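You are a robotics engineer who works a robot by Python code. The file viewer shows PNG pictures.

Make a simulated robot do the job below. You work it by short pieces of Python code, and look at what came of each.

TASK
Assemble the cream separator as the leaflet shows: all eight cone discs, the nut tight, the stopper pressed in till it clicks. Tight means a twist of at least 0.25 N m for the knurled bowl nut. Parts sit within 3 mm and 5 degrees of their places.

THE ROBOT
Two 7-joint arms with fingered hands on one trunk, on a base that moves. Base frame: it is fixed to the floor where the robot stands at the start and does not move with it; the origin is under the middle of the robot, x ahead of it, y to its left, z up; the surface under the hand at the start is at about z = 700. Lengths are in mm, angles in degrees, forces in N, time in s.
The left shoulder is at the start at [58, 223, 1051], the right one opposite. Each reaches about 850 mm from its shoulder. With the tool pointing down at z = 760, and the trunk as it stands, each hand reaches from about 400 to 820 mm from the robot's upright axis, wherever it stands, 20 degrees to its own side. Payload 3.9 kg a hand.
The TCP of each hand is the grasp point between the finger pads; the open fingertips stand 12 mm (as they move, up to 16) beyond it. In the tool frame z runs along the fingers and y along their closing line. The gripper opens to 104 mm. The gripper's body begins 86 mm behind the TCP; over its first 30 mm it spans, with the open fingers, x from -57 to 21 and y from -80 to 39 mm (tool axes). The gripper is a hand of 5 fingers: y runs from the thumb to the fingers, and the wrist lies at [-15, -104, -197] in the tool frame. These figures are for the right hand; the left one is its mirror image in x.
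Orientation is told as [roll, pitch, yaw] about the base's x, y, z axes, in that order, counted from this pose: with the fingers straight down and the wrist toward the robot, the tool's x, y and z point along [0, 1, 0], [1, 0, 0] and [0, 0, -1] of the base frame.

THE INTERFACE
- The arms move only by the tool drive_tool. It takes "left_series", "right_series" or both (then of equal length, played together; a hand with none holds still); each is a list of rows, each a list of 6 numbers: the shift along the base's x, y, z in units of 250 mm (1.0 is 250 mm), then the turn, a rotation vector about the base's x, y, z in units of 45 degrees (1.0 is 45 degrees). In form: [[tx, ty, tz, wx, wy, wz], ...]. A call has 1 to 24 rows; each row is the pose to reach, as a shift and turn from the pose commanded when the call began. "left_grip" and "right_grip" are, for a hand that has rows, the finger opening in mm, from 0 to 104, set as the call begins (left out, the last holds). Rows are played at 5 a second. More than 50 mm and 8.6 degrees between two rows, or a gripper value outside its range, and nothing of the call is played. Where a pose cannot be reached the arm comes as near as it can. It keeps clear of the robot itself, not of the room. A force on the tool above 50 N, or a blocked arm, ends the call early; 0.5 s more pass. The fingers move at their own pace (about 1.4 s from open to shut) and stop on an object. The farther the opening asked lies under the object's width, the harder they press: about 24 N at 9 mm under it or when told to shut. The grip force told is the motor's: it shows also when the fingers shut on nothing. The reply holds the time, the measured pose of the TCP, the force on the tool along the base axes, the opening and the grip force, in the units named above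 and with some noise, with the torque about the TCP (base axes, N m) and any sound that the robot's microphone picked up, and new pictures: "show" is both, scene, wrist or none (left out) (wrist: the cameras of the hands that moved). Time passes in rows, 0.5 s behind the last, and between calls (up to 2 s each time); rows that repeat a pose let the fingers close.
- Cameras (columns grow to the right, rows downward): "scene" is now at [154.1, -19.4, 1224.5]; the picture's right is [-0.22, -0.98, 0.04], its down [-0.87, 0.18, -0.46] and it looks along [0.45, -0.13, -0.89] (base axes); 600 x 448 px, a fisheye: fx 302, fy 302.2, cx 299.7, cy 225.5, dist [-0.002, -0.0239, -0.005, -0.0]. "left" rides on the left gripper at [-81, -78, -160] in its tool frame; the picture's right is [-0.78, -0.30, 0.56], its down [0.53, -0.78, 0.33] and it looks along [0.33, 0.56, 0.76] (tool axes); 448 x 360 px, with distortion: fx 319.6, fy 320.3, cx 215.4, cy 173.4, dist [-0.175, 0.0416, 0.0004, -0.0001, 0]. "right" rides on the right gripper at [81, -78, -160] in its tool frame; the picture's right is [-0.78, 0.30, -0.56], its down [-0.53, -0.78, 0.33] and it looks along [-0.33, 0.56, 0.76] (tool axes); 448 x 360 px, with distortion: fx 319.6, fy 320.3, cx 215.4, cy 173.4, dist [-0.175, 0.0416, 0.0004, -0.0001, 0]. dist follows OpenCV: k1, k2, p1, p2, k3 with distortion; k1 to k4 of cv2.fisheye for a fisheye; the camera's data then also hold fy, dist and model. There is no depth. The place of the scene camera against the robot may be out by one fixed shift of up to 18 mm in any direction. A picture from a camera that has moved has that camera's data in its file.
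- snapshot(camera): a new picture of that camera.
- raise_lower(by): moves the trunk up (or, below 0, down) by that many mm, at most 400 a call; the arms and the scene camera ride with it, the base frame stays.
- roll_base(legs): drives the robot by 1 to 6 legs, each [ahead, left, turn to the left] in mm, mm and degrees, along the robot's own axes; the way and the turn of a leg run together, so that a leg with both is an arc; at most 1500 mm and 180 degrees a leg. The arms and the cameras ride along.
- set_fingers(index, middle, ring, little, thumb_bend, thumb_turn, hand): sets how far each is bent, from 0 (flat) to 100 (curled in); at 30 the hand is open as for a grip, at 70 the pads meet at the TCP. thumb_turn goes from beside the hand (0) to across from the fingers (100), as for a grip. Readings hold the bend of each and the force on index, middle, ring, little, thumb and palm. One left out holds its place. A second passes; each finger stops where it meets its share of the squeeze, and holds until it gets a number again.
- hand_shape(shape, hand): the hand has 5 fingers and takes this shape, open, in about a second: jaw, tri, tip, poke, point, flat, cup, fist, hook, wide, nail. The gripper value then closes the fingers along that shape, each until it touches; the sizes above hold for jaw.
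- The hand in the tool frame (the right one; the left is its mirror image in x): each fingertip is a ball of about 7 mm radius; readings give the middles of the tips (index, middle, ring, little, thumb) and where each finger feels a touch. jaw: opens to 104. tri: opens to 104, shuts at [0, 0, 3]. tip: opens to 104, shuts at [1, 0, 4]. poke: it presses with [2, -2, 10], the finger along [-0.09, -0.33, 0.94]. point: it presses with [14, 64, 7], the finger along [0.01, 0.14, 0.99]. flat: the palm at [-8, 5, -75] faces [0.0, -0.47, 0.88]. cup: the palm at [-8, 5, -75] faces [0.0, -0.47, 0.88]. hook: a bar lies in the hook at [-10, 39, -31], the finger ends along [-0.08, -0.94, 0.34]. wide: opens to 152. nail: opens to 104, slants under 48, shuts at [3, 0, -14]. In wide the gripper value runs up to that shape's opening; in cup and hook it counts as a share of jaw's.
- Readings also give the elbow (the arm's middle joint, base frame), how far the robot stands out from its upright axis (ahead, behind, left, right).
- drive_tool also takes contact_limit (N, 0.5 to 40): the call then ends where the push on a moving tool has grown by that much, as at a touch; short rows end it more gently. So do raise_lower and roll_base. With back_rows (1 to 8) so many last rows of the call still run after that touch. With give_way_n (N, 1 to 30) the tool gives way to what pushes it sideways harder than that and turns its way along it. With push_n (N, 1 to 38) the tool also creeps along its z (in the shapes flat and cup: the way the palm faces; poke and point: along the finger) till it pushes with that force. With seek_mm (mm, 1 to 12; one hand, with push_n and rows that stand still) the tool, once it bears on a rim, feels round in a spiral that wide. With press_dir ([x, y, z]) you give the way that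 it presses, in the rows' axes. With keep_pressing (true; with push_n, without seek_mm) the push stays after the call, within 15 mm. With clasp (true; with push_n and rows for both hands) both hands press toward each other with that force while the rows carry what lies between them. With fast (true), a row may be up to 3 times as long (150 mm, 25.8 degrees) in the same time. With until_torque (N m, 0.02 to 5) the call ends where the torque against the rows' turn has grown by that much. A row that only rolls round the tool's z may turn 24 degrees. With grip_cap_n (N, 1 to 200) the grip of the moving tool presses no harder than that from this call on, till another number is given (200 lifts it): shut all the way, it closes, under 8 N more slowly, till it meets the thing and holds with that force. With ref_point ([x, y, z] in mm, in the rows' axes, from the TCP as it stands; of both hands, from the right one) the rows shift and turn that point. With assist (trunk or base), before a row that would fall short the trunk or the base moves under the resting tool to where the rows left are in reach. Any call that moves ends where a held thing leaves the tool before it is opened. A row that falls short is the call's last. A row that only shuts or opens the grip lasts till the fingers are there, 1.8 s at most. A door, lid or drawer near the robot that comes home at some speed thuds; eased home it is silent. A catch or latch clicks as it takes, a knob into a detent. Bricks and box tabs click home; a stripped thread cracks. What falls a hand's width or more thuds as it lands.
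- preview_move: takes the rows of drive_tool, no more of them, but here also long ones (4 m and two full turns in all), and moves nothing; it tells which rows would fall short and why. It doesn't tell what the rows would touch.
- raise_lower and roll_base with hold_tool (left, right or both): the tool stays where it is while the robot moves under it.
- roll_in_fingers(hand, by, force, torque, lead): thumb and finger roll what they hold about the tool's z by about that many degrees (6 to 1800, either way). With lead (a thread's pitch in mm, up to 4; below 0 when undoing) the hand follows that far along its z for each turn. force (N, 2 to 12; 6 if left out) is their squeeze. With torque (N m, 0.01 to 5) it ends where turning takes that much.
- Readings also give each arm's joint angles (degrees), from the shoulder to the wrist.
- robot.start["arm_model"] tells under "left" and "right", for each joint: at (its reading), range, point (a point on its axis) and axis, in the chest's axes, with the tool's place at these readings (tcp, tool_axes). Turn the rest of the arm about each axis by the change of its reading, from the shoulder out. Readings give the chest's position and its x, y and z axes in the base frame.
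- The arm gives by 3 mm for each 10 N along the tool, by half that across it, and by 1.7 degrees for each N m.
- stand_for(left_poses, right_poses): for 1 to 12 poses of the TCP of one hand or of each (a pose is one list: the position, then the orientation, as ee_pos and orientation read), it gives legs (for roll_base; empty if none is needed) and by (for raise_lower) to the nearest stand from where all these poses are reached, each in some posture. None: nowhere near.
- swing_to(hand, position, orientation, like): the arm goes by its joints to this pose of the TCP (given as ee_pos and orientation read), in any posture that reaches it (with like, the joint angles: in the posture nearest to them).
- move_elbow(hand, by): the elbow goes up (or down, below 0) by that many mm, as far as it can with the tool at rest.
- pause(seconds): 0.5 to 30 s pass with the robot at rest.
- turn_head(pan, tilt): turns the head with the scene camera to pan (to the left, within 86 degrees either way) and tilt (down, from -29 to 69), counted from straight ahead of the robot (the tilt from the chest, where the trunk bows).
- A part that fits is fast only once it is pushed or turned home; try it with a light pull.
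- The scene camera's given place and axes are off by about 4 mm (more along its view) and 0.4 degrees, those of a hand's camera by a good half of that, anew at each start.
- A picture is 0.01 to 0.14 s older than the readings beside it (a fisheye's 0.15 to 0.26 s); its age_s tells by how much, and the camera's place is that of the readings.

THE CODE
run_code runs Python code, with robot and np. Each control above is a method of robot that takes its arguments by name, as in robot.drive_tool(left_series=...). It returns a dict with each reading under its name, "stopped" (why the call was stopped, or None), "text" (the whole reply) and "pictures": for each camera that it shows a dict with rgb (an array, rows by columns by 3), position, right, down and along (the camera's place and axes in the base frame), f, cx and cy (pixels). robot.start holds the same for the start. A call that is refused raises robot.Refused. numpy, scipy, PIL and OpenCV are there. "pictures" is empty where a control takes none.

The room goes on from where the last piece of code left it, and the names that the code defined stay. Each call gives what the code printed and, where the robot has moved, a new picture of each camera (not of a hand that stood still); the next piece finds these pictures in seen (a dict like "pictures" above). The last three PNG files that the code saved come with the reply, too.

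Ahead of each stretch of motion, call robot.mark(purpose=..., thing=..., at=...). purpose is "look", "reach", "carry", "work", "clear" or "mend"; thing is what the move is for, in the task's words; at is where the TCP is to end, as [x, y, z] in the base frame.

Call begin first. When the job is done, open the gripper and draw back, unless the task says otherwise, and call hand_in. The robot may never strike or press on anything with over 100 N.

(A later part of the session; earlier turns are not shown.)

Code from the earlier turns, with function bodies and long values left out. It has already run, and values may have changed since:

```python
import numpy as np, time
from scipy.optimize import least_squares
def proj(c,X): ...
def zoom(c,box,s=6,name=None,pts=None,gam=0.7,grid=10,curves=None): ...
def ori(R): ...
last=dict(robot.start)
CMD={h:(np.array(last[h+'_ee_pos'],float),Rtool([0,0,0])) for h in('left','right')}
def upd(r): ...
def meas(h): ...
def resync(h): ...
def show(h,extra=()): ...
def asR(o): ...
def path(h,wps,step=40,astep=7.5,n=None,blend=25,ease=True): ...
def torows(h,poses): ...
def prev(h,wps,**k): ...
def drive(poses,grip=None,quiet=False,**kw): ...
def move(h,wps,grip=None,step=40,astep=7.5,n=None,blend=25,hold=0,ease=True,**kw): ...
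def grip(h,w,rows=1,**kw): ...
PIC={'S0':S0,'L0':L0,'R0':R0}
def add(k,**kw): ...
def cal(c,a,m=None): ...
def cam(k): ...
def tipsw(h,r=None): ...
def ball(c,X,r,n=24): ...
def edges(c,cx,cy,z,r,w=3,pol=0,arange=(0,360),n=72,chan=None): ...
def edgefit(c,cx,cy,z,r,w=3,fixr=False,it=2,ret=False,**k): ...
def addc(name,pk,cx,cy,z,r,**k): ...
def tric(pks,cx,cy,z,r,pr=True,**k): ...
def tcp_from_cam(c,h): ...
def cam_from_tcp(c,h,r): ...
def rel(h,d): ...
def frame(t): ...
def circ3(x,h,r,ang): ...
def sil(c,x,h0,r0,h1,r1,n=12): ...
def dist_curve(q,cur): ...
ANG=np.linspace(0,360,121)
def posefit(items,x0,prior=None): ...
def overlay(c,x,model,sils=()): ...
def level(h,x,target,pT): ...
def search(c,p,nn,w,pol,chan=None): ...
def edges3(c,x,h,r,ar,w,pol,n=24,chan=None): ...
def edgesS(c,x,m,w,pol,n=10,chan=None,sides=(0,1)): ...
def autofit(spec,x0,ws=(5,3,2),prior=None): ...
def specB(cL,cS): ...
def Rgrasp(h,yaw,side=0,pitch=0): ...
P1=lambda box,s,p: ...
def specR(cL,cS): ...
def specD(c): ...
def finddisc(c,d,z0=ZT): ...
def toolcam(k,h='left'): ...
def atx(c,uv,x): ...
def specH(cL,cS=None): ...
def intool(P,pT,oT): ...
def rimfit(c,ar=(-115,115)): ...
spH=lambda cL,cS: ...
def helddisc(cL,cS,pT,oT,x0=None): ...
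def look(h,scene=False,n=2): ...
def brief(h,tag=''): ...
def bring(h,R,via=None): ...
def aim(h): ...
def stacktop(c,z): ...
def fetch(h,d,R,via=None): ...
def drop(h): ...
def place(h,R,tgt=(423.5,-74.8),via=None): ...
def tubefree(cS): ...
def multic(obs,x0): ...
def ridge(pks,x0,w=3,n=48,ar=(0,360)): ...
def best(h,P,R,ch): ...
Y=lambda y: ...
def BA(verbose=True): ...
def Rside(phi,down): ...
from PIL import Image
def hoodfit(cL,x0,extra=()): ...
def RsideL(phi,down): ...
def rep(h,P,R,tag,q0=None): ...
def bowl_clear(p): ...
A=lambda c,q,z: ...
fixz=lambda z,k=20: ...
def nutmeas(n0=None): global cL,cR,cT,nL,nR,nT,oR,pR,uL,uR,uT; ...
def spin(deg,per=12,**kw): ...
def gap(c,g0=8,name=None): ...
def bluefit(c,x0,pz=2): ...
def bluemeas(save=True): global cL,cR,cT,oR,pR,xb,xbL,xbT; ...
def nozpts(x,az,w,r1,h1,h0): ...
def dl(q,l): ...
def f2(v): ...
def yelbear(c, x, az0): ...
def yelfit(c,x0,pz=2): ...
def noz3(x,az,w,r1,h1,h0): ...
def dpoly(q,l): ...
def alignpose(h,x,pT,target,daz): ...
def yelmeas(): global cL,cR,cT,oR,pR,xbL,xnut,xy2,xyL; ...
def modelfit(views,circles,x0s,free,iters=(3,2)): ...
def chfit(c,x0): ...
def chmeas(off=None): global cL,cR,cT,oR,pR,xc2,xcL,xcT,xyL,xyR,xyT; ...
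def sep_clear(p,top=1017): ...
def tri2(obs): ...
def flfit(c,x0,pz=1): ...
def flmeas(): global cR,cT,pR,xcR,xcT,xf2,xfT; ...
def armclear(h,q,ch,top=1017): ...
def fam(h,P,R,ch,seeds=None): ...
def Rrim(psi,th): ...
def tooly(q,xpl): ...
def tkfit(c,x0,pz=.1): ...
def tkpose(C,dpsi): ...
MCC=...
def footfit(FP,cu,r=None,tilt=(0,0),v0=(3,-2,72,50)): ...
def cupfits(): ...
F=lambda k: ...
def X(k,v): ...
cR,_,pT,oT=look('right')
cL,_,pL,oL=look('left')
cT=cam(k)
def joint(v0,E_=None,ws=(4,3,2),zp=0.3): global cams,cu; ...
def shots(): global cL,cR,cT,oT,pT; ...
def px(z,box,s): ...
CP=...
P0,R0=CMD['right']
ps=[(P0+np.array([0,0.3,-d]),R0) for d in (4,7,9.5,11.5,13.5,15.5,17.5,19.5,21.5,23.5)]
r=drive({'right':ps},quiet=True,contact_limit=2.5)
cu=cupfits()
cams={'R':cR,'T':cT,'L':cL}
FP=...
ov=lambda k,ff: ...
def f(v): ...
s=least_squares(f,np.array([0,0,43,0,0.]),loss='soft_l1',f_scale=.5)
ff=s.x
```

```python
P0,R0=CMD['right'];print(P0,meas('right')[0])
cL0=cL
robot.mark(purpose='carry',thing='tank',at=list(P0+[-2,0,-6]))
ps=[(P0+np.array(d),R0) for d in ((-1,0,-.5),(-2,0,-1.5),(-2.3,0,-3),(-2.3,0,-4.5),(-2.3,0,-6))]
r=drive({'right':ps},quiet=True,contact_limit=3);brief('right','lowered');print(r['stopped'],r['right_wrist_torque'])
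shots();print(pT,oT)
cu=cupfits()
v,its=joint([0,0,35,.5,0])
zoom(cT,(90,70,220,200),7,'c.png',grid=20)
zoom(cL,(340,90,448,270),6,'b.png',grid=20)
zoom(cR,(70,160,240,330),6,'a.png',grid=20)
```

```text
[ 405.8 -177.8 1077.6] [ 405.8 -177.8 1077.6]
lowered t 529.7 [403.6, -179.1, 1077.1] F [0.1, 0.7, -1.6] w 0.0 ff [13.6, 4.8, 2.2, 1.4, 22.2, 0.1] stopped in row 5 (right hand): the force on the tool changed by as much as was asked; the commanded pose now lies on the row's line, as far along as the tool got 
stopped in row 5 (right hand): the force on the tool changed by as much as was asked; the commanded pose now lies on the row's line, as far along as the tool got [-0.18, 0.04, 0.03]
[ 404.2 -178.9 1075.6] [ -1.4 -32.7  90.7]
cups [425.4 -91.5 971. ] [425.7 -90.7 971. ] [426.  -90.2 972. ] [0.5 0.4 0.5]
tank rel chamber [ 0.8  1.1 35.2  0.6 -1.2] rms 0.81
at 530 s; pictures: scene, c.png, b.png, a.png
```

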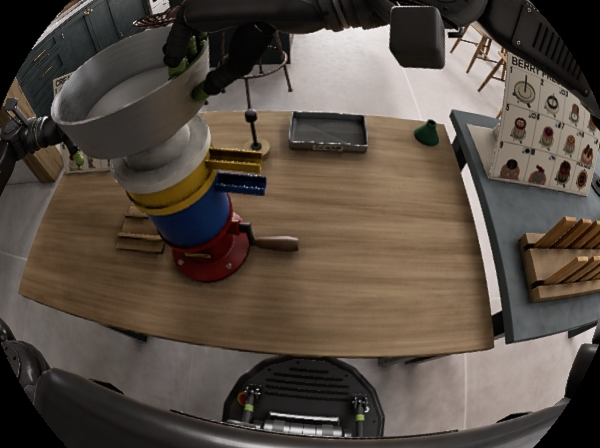

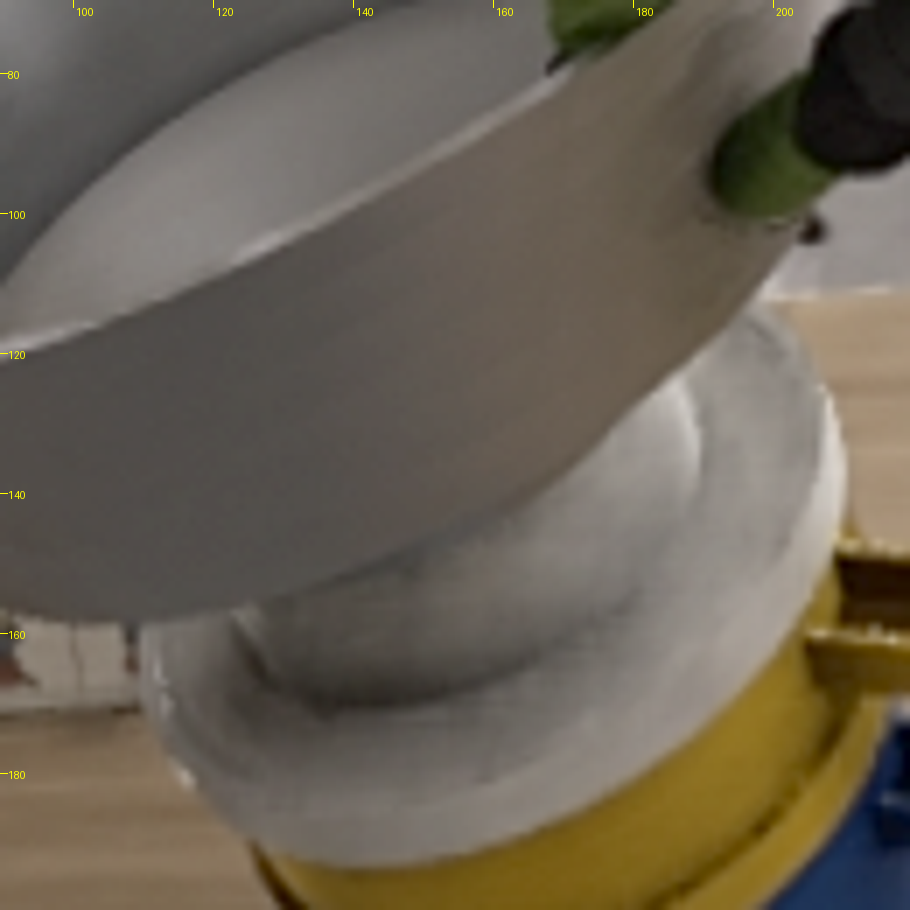

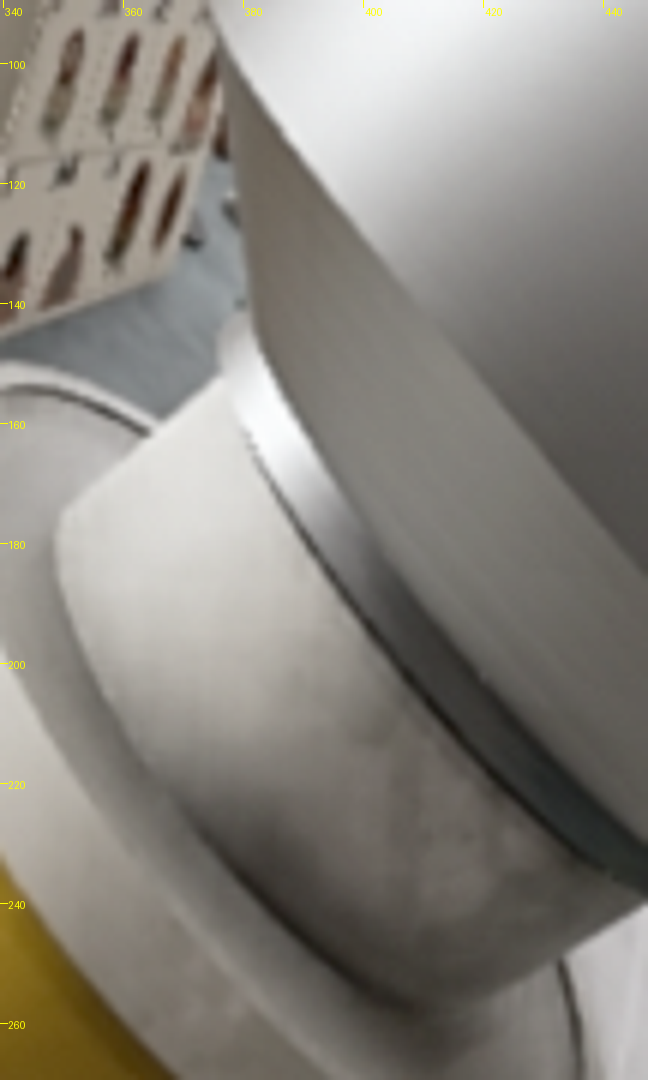

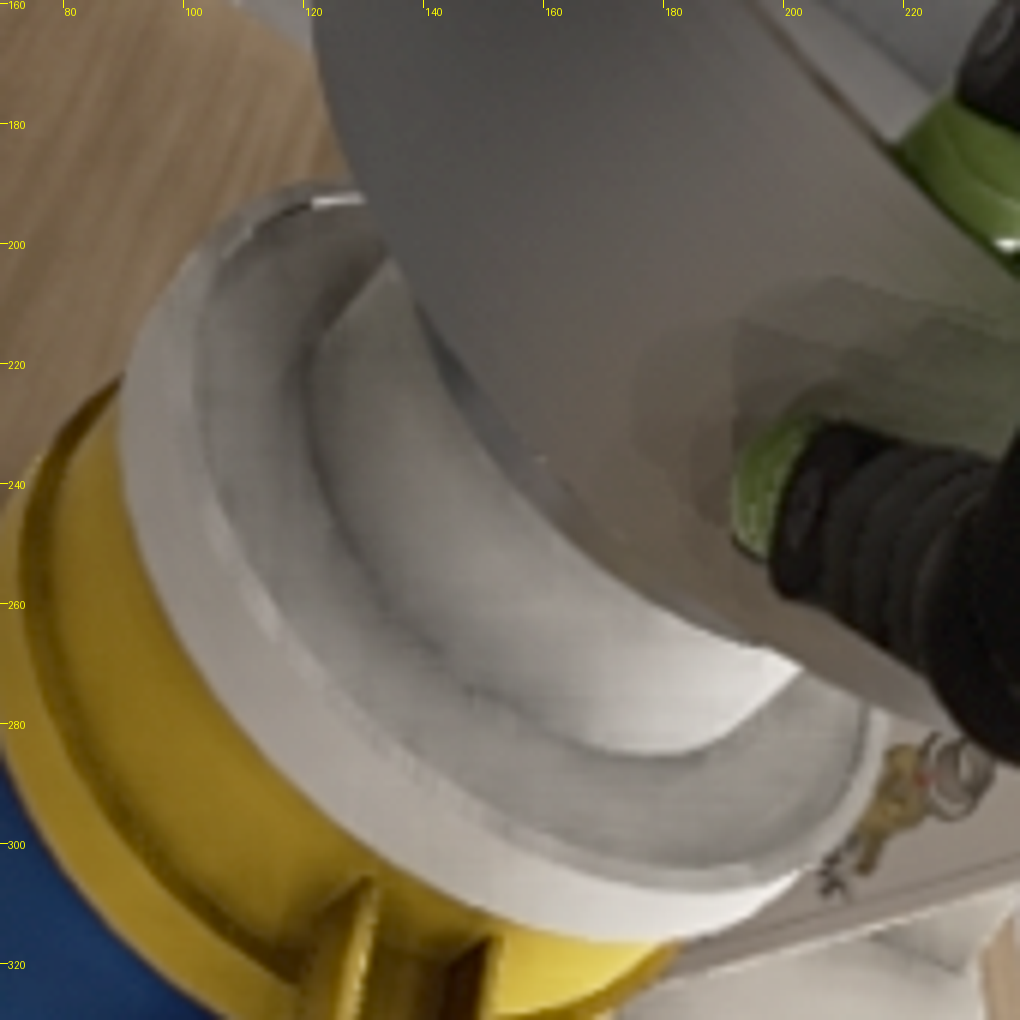

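```python
ks=list(PIC.keys());print(ks[-40:])
Ls=[k for k in ks if k[0]=='L'][-6:];print(Ls)
print(cL['position'])
ims=[zoom(cam(k),(370,90,448,250),7,None,gam=0.45,grid=20) for k in Ls[-4:]]
W=sum(i.width for i in ims[:2]);im=Image.new('RGB',(W,ims[0].height));im.paste(ims[0],(0,0));im.paste(ims[1],(ims[0].width,0));im.save('a.png')
im=Image.new('RGB',(W,ims[0].height));im.paste(ims[2],(0,0));im.paste(ims[3],(ims[0].width,0));im.save('b.png')
```

```text
['L138', 'T138', 'R139', 'L140', 'T140', 'R141', 'R142', 'R143', 'R144', 'R145', 'R146', 'R147', 'T147', 'R148', 'T148', 'R149', 'T149', 'R150', 'T150', 'R151', 'R152', 'R153', 'R154', 'L155', 'T155', 'R156', 'L157', 'T157', 'R158', 'L159', 'T160', 'R161', 'L162', 'T163', 'R164', 'L165', 'T166', 'R167', 'L168', 'T169']
['L155', 'L157', 'L159', 'L162', 'L165', 'L168']
[ 446.4  196.4 1086.8]
at 530 s; pictures: a.png, b.png
```

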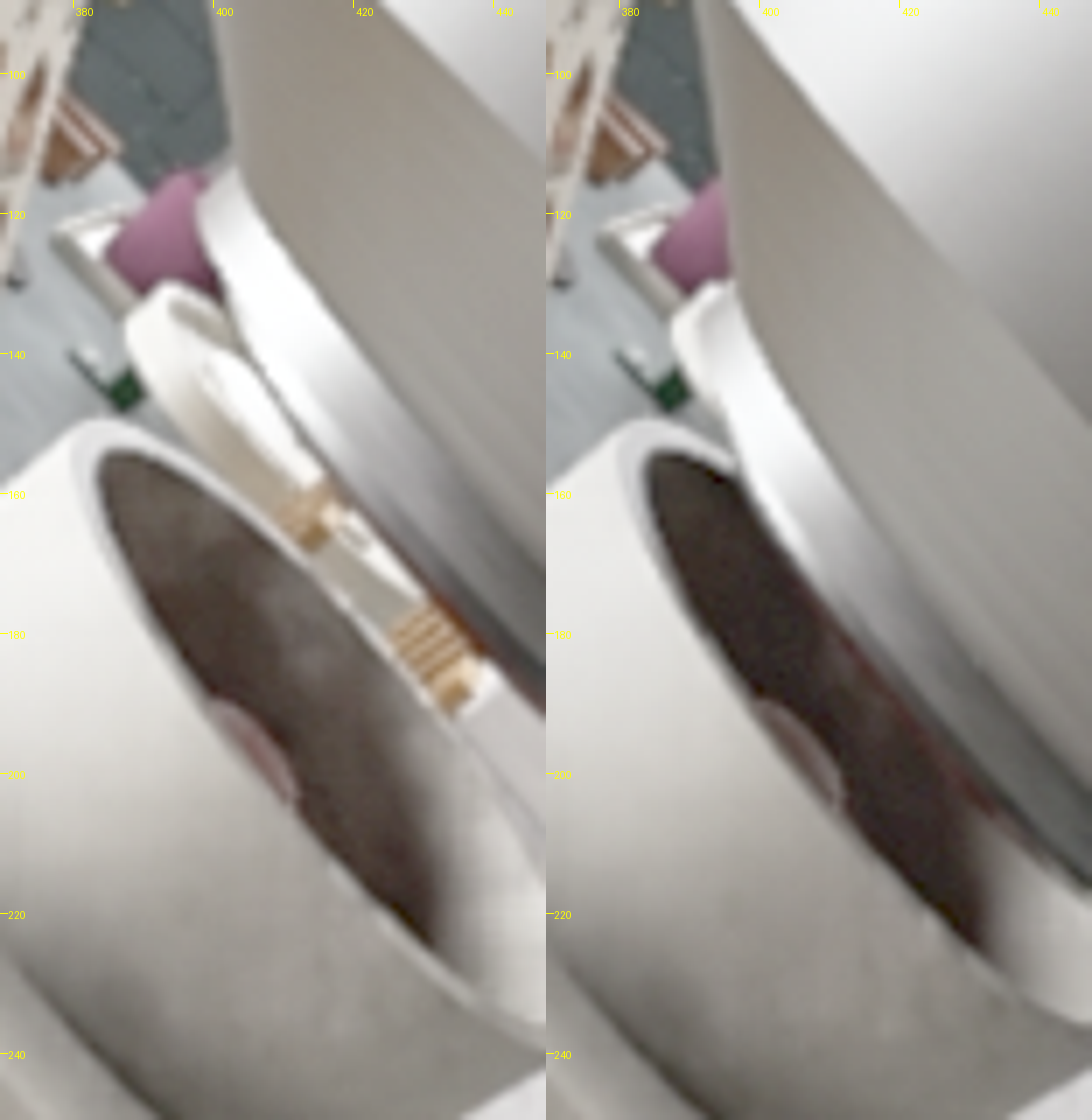

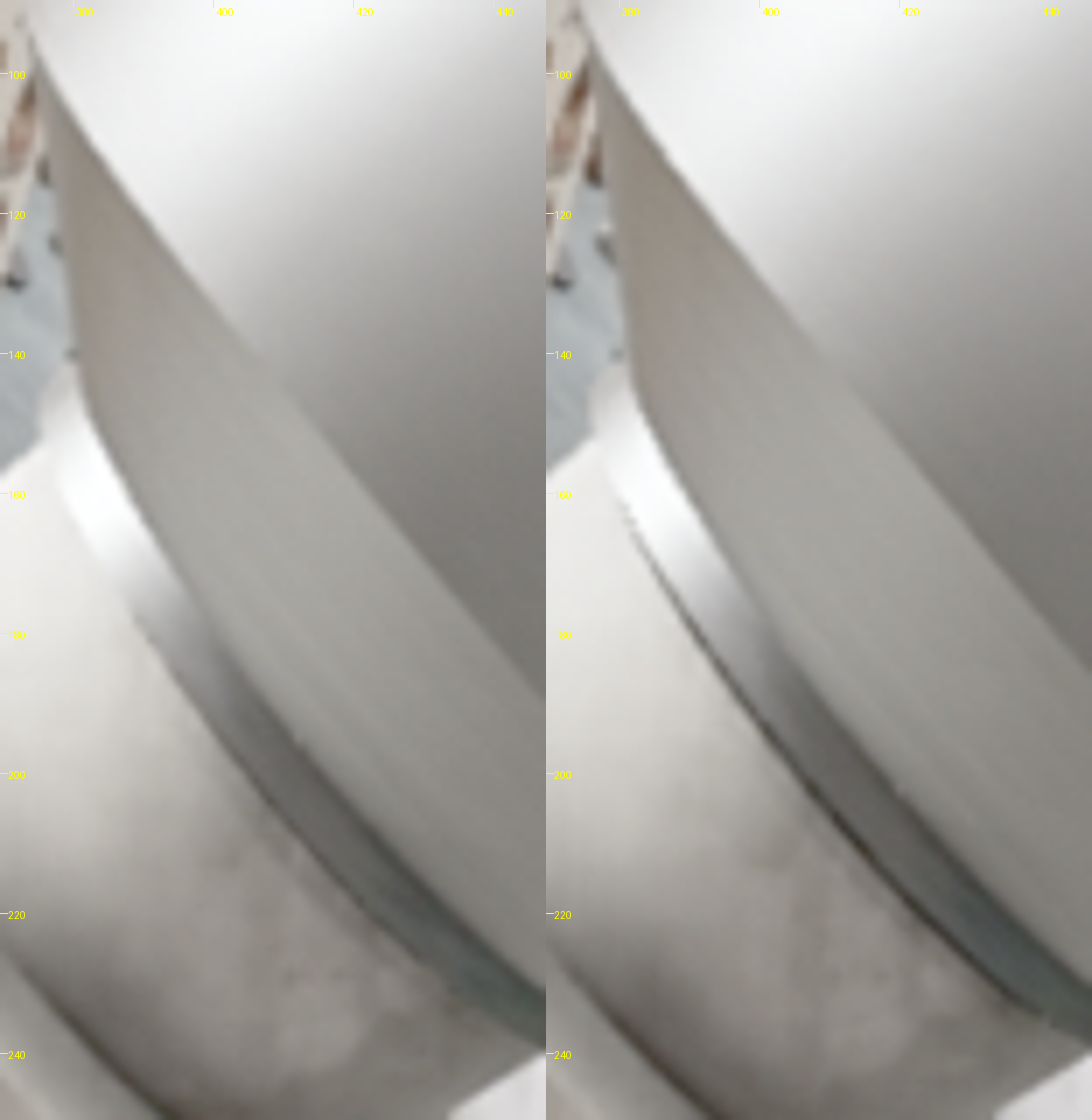

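```python
P0,R0=CMD['right']
ST=np.array([677.6,-139.8,827.4])
R1=Rrim(80,20)[0]
wps=[(P0+[0,-6,58],R0),(np.array([480,-235,1150.]),Rrim(72,18)[0]),(np.array([600,-235,1060.]),Y(55)),(np.array([668,-160,930.]),Y(50)),(np.r_[ST[:2],872],Y(50))]
print(prev('right',wps))
ps=path('right',wps,40,7.5,None,25,True);print(len(ps))
AX=np.array([425.7,-90.6])
def tankclear(p):
    r=np.hypot(*(p[:2]-AX));z=p[2]
    prof=np.array([(0,1106),(93.5,1106),(85,1048),(49,1022),(49,990),(71,985),(71,780),(0,780)],float)
    from matplotlib.path import Path as MP
    return r,z
def tclear(p):
    r=np.hypot(*(p[:2]-AX));q=np.array([r,p[2]])
    prof=np.array([(89,1106),(93.5,1106),(85,1048),(49,1022),(49,990),(71,985),(71,780)],float)
    d=1e9
    for a,b in zip(prof[:-1],prof[1:]):
        t=np.clip((q-a)@(b-a)/((b-a)@(b-a)),0,1);d=min(d,np.linalg.norm(q-a-t*(b-a)))
    return d
HP={'cam':([81,-78,-160],32),'wrist':([-15,-104,-197],45),'palm':([-10,-20,-100],45),'thumb':([0,-45,2],9),'idx':([6,45,3],9),'lit':([-43,45,-19],9),'thb':([5,-55,-60],22)}
for p,R in ps: print(p.round(0),np.round(ori(R)),{k:int(tclear(p+R@np.array(o,float))-rr) for k,(o,rr) in HP.items()})
```

```text
every row is in reach
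right fingertips at the last pose, as now bent (base frame): [[680.0, -131.0, 869.0], [689.0, -143.0, 868.0], [702.0, -152.0, 872.0], [719.0, -157.0, 885.0], [673.0, -145.0, 870.0]]
{'stopped': None, 'text': 'every row is in reach\nright fingertips at the last pose, as now bent (base frame): [[680.0, -131.0, 869.0], [689.0, -143.0, 868.0], [702.0, -152.0, 872.0], [719.0, -157.0, 885.0], [673.0, -145.0, 870.0]]', 'every row is in reach': '', 'right fingertips at the last pose, as now bent (base frame)': [[680.0, -131.0, 869.0], [689.0, -143.0, 868.0], [702.0, -152.0, 872.0], [719.0, -157.0, 885.0], [673.0, -145.0, 870.0]], 'pictures': {}}
15
[ 404. -181. 1097.] [ -1. -32.  91.] {'cam': 157, 'wrist': 171, 'palm': 49, 'thumb': 31, 'idx': 24, 'lit': 30, 'thb': 56}
[ 408. -188. 1130.] [ -1. -32.  90.] {'cam': 177, 'wrist': 193, 'palm': 77, 'thumb': 32, 'idx': 43, 'lit': 57, 'thb': 72}
[ 429. -202. 1140.] [ -0. -28.  84.] {'cam': 186, 'wrist': 212, 'palm': 95, 'thumb': 48, 'idx': 46, 'lit': 63, 'thb': 90}
[ 454. -218. 1145.] [  0. -23.  78.] {'cam': 192, 'wrist': 228, 'palm': 110, 'thumb': 68, 'idx': 44, 'lit': 72, 'thb': 106}
[ 480. -232. 1145.] [  0. -18.  72.] {'cam': 191, 'wrist': 237, 'palm': 120, 'thumb': 86, 'idx': 46, 'lit': 88, 'thb': 118}
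[ 510. -235. 1127.] [  1. -13.  68.] {'cam': 172, 'wrist': 227, 'palm': 113, 'thumb': 94, 'idx': 45, 'lit': 96, 'thb': 114}
[ 542. -235. 1103.] [ 1. -9. 63.] {'cam': 147, 'wrist': 211, 'palm': 105, 'thumb': 105, 'idx': 63, 'lit': 114, 'thb': 109}
[ 574. -235. 1079.] [ 0. -4. 59.] {'cam': 123, 'wrist': 197, 'palm': 104, 'thumb': 122, 'idx': 96, 'lit': 142, 'thb': 111}
[ 602. -230. 1053.] [ 0.  0. 55.] {'cam': 99, 'wrist': 179, 'palm': 105, 'thumb': 135, 'idx': 124, 'lit': 169, 'thb': 113}
[ 620. -213. 1023.] [ 0.  0. 54.] {'cam': 69, 'wrist': 155, 'palm': 101, 'thumb': 139, 'idx': 139, 'lit': 183, 'thb': 113}
[ 636. -195.  991.] [ 0.  0. 52.] {'cam': 42, 'wrist': 133, 'palm': 104, 'thumb': 147, 'idx': 159, 'lit': 197, 'thb': 116}
[ 652. -177.  960.] [ 0.  0. 51.] {'cam': 26, 'wrist': 117, 'palm': 113, 'thumb': 152, 'idx': 174, 'lit': 215, 'thb': 122}
[ 667. -160.  927.] [ 0.  0. 50.] {'cam': 26, 'wrist': 106, 'palm': 124, 'thumb': 156, 'idx': 187, 'lit': 229, 'thb': 134}
[ 675. -146.  891.] [ 0.  0. 50.] {'cam': 32, 'wrist': 104, 'palm': 135, 'thumb': 157, 'idx': 193, 'lit': 234, 'thb': 136}
[ 678. -140.  872.] [ 0.  0. 50.] {'cam': 35, 'wrist': 105, 'palm': 140, 'thumb': 158, 'idx': 196, 'lit': 236, 'thb': 137}
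at 532 s; pictures: scene
```

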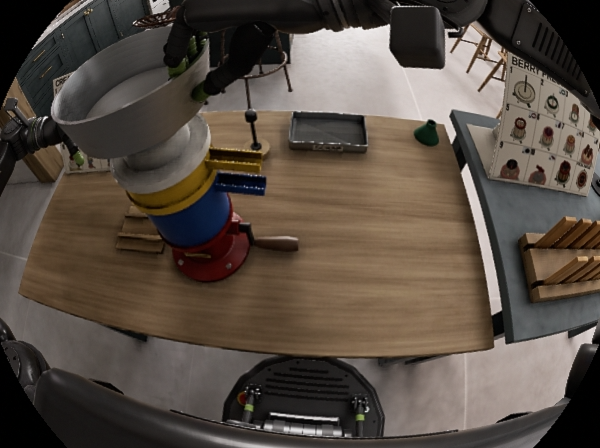

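```python
P0,R0=CMD['right']
robot.mark(purpose='clear',thing='tank',at=list(P0+[0,-6,58]))
r=grip('right',44,rows=1,quiet=True);brief('right','open');print(r['right_wrist_torque'],r.get('sound'))
shots()
cu=cupfits()
v,its=joint([0,0,37,0,0])
zoom(cT,(40,10,230,200),5,'c.png',grid=20)
zoom(cL,(340,90,448,270),6,'b.png',grid=20)
zoom(cR,(70,60,300,330),4,'a.png',grid=20)
```

```text
open t 534.4 [404.7, -179.2, 1077.2] F [-0.6, -0.3, -0.2] w 43.8 ff [0.1, 0.0, 0.0, 0.0, 0.1, 0.1]  
[0.03, 0.03, 0.0] None
cups [426.1 -91.8 971. ] [425.6 -91.  971. ] [425.9 -90.2 972.3] [0.4 0.4 0.6]
tank rel chamber [ 0.2 -0.  36.4  0.2  0.1] rms 0.58
at 535 s; pictures: scene, right, c.png, b.png, a.png
```

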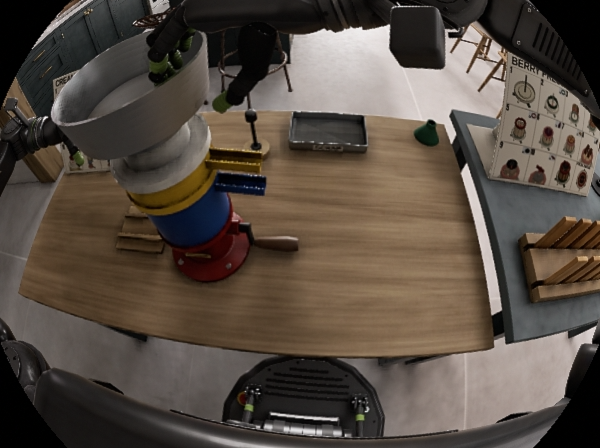

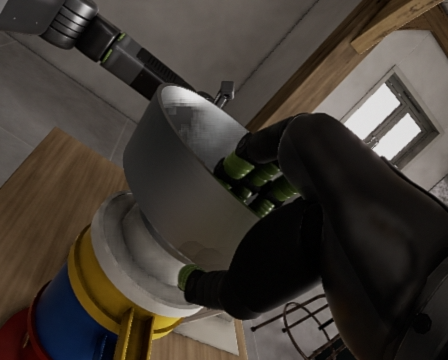

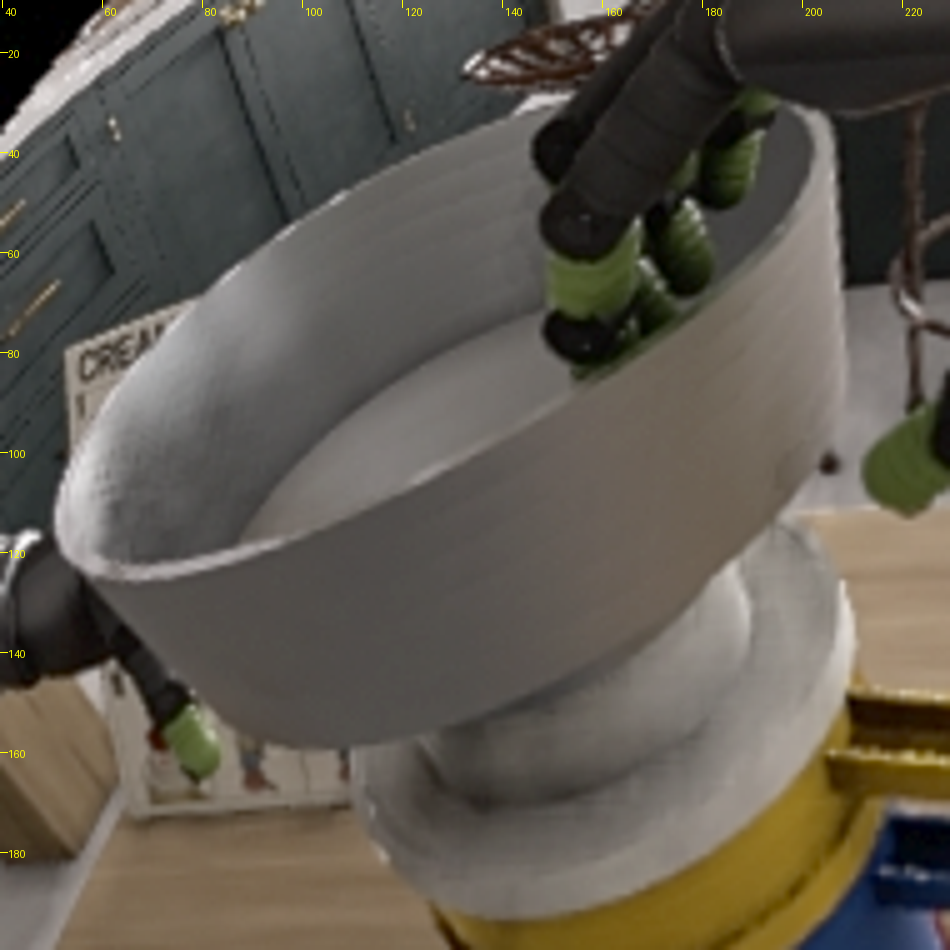

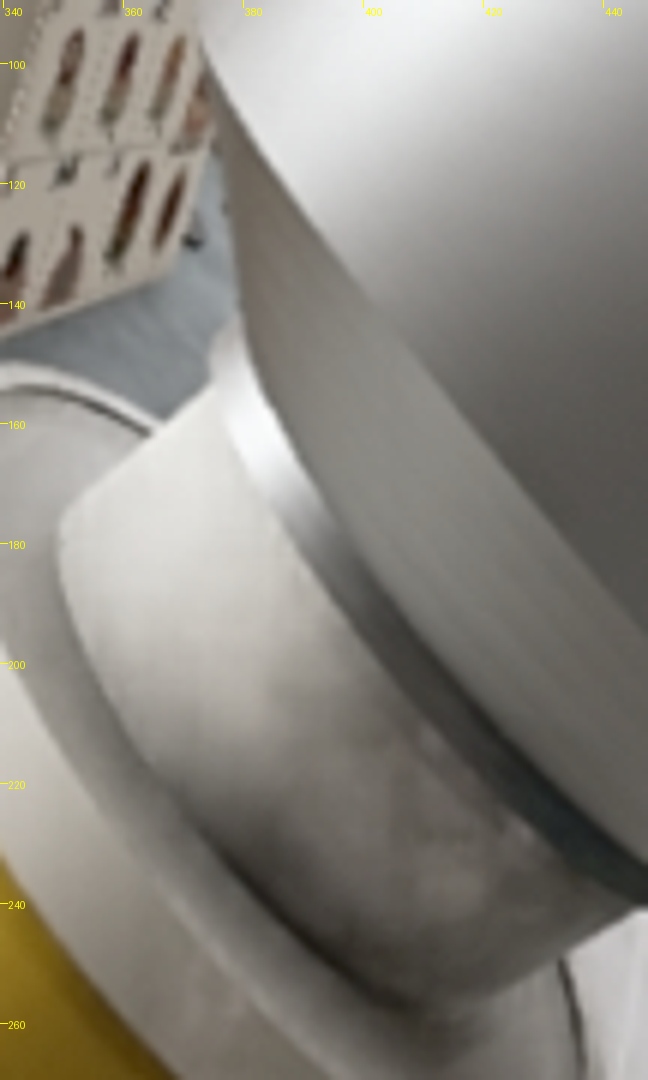

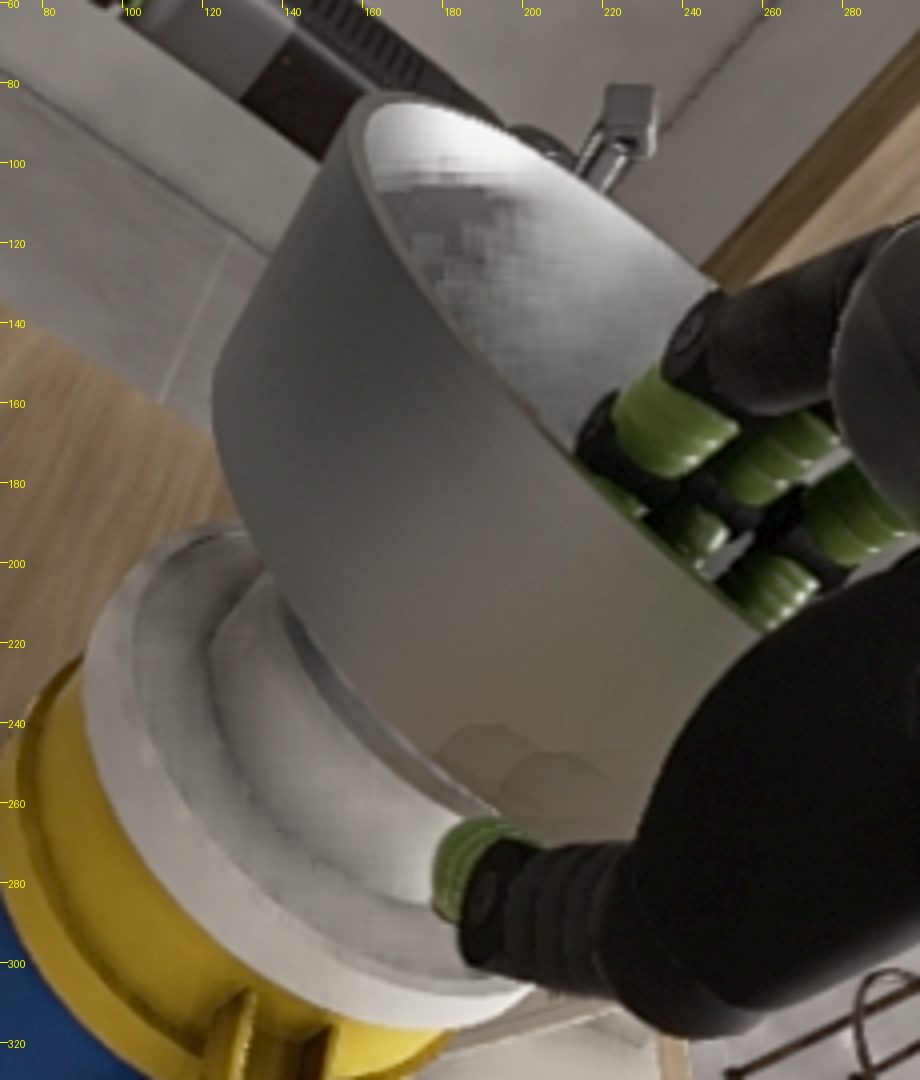

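```python
P0,R0=CMD['right']
wps=[(P0+[0,-4,62],R0),(np.array([480,-238,1152.]),Rrim(72,18)[0]),(np.array([605,-240,1060.]),Y(55)),(np.array([672,-172,935.]),Y(50)),(np.r_[ST[:2],862],Y(50))]
pv=robot.preview_move(right_series=torows('right',path('right',wps)));print(pv['text'][:120])
if 'every row is in reach' in pv['text']:
    robot.mark(purpose='reach',thing='stopper',at=[float(ST[0]),float(ST[1]),862.])
    r=move('right',wps,quiet=True);brief('right','above');print(r['stopped'],r['right_elbow'],r['right_joint angles'],r['chest position'])
    shots();print(pT,oT)
    zoom(cR,(0,0,448,360),2,'a.png',grid=40,pts=proj(cR,np.array([ST,np.r_[ST[:2],726]])));zoom(cT,(200,40,330,180),7,'c.png',grid=20,pts=proj(cT,np.array([ST,np.r_[ST[:2],726]])))
```

```text
every row is in reach
right fingertips at the last pose, as now bent (base frame): [[691.0, -113.0, 858.0], [705.0, -124
above t 540.8 [678.6, -139.5, 861.3] F [0.3, 0.9, -0.2] w 43.8 ff [0.0, 0.0, 0.1, 0.0, 0.0, 0.0]  
None [407.4, -447.1, 1064.4] [102.2, -12.4, -94.6, 36.4, 96.9, -51.5, -1.9] [53.9, -313.5, 1056.9]
[ 678.7 -139.4  860.6] [ 0.1 -0.4 50.3]
at 542 s; pictures: scene, right, a.png, c.png
```

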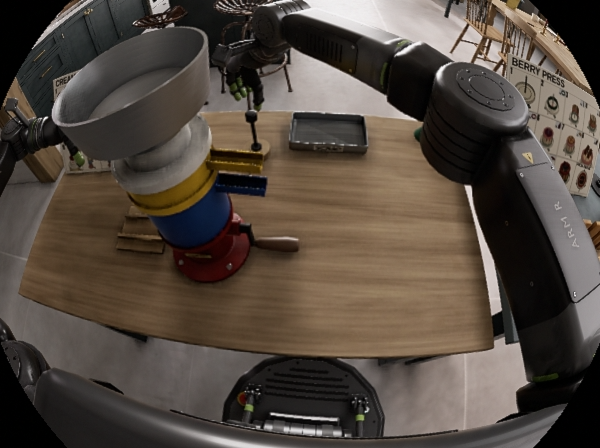

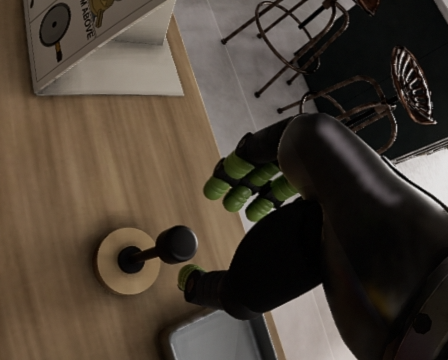

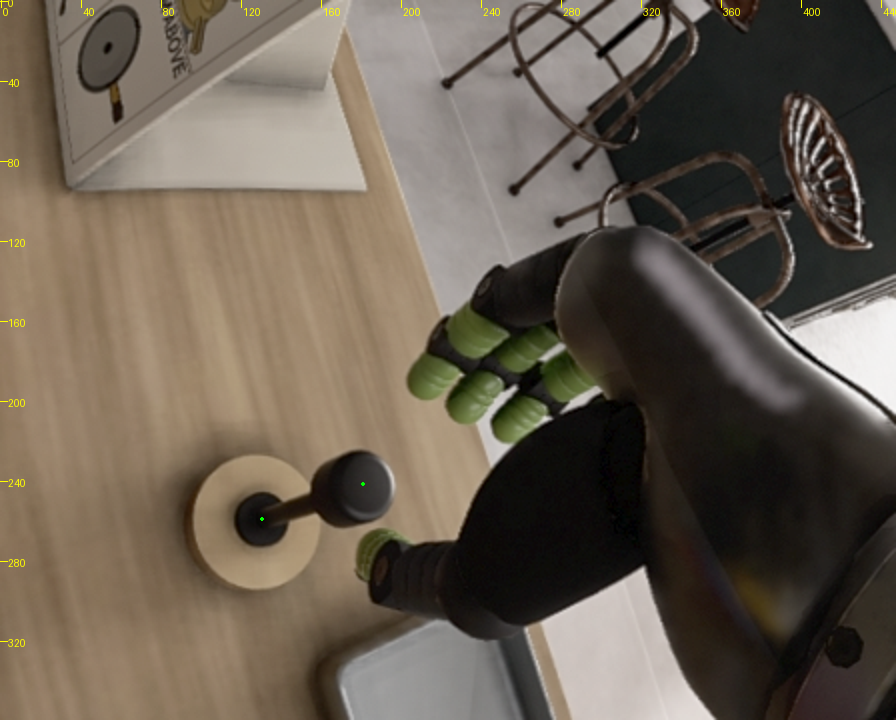

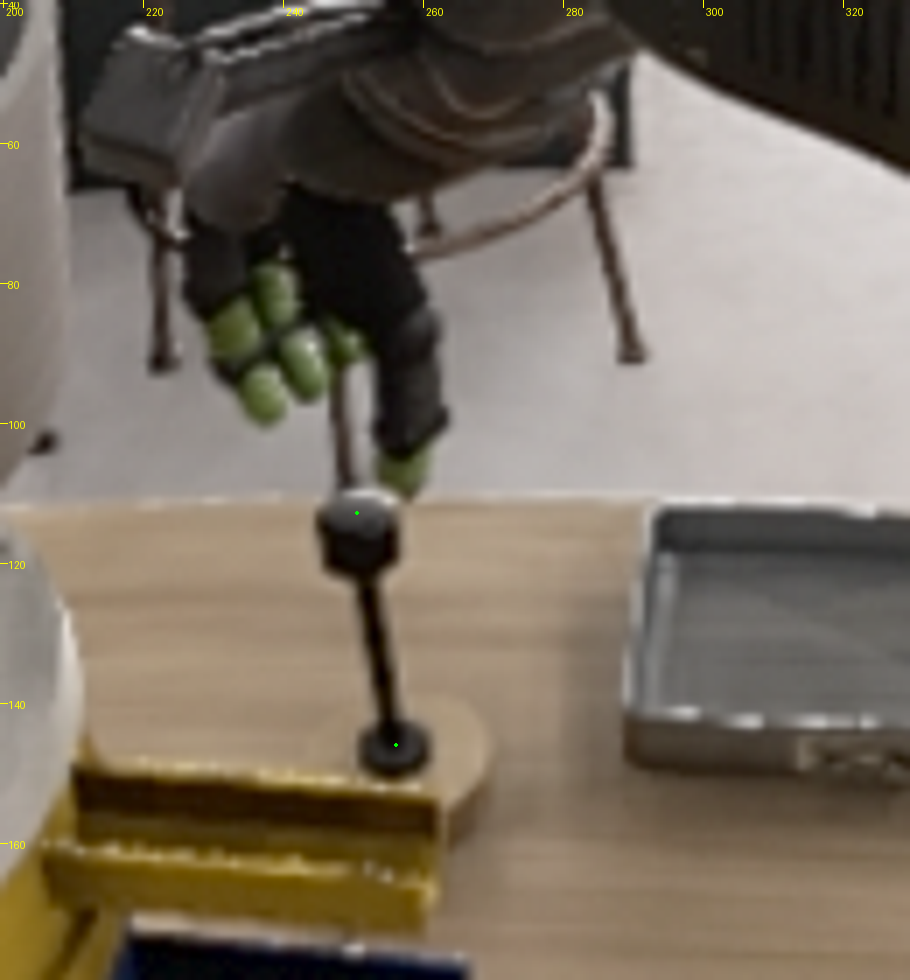

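```python
xs=np.r_[ST[:2],726,0,0]
MS=[(101.4,9),(99,12),(80,12),(2,13),(-2,13)]
zoom(cR,(100,210,220,300),9,'a.png',grid=10,gam=0.5,curves=overlay(cR,xs,MS))
zoom(cT,(235,100,280,160),14,'c.png',grid=10,gam=0.5,curves=overlay(cT,xs,MS))
print(last['right_fingertips'])
```

```text
[[6.2, 29.3, 4.0], [-11.0, 29.6, 3.9], [-28.6, 30.0, 0.4], [-42.9, 31.2, -12.2], [-0.6, -30.1, 2.8]]
at 542 s; pictures: a.png, c.png
```

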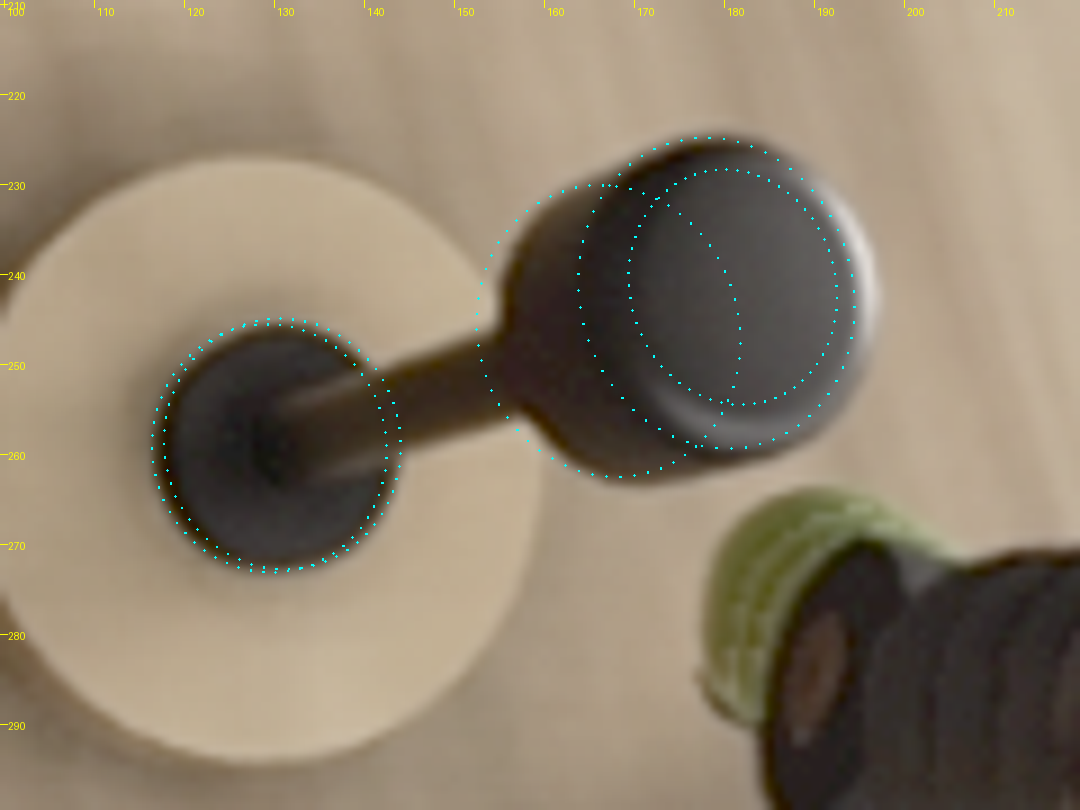

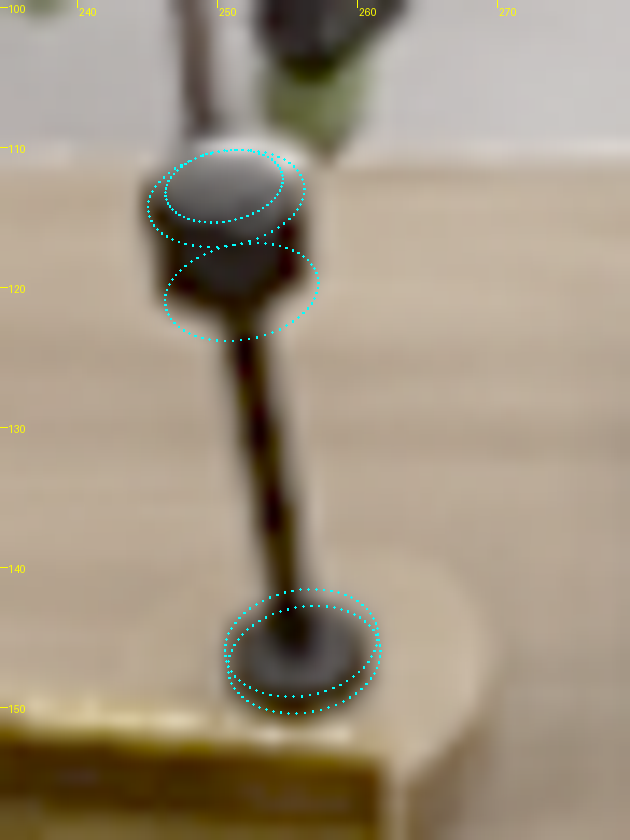

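```python
lag=meas('right')[0]-CMD['right'][0];print(lag)
G=np.array([675.6,-138.5,824.8])
robot.mark(purpose='reach',thing='stopper',at=list(G))
r=move('right',[(G,Y(50))],n=3,grip=40,quiet=True);brief('right','down')
r=grip('right',0,rows=3,quiet=True,grip_cap_n=22);brief('right','grip');print(r['right_fingertips'],r['right_finger_force'],r['right_wrist_torque'])
shots();print(pT,oT)
zoom(cR,(100,150,300,300),5,'a.png',grid=20,gam=0.5);zoom(cT,(220,70,290,170),10,'c.png',grid=10,gam=0.5)
```

```text
[ 1.   0.3 -0.7]
down t 542.7 [676.9, -138.1, 825.9] F [-0.2, -0.4, -0.4] w 40.4 ff [0.1, 0.0, 0.1, 0.1, 0.0, 0.0]  
grip t 544.7 [676.9, -138.2, 825.9] F [-0.5, 0.3, 0.6] w 14.9 ff [8.3, 4.4, 0.1, 0.1, 13.9, 0.1]  
[[5.8, 13.5, 3.5], [-12.0, 15.2, 4.5], [-28.3, 8.0, 0.6], [-42.0, 10.1, -12.8], [0.4, -16.9, 3.4]] 16.0 [0.02, -0.01, 0.0]
[ 677.  -137.8  824.7] [ 0.1 -0.3 50.4]
at 545 s; pictures: scene, right, a.png, c.png
```

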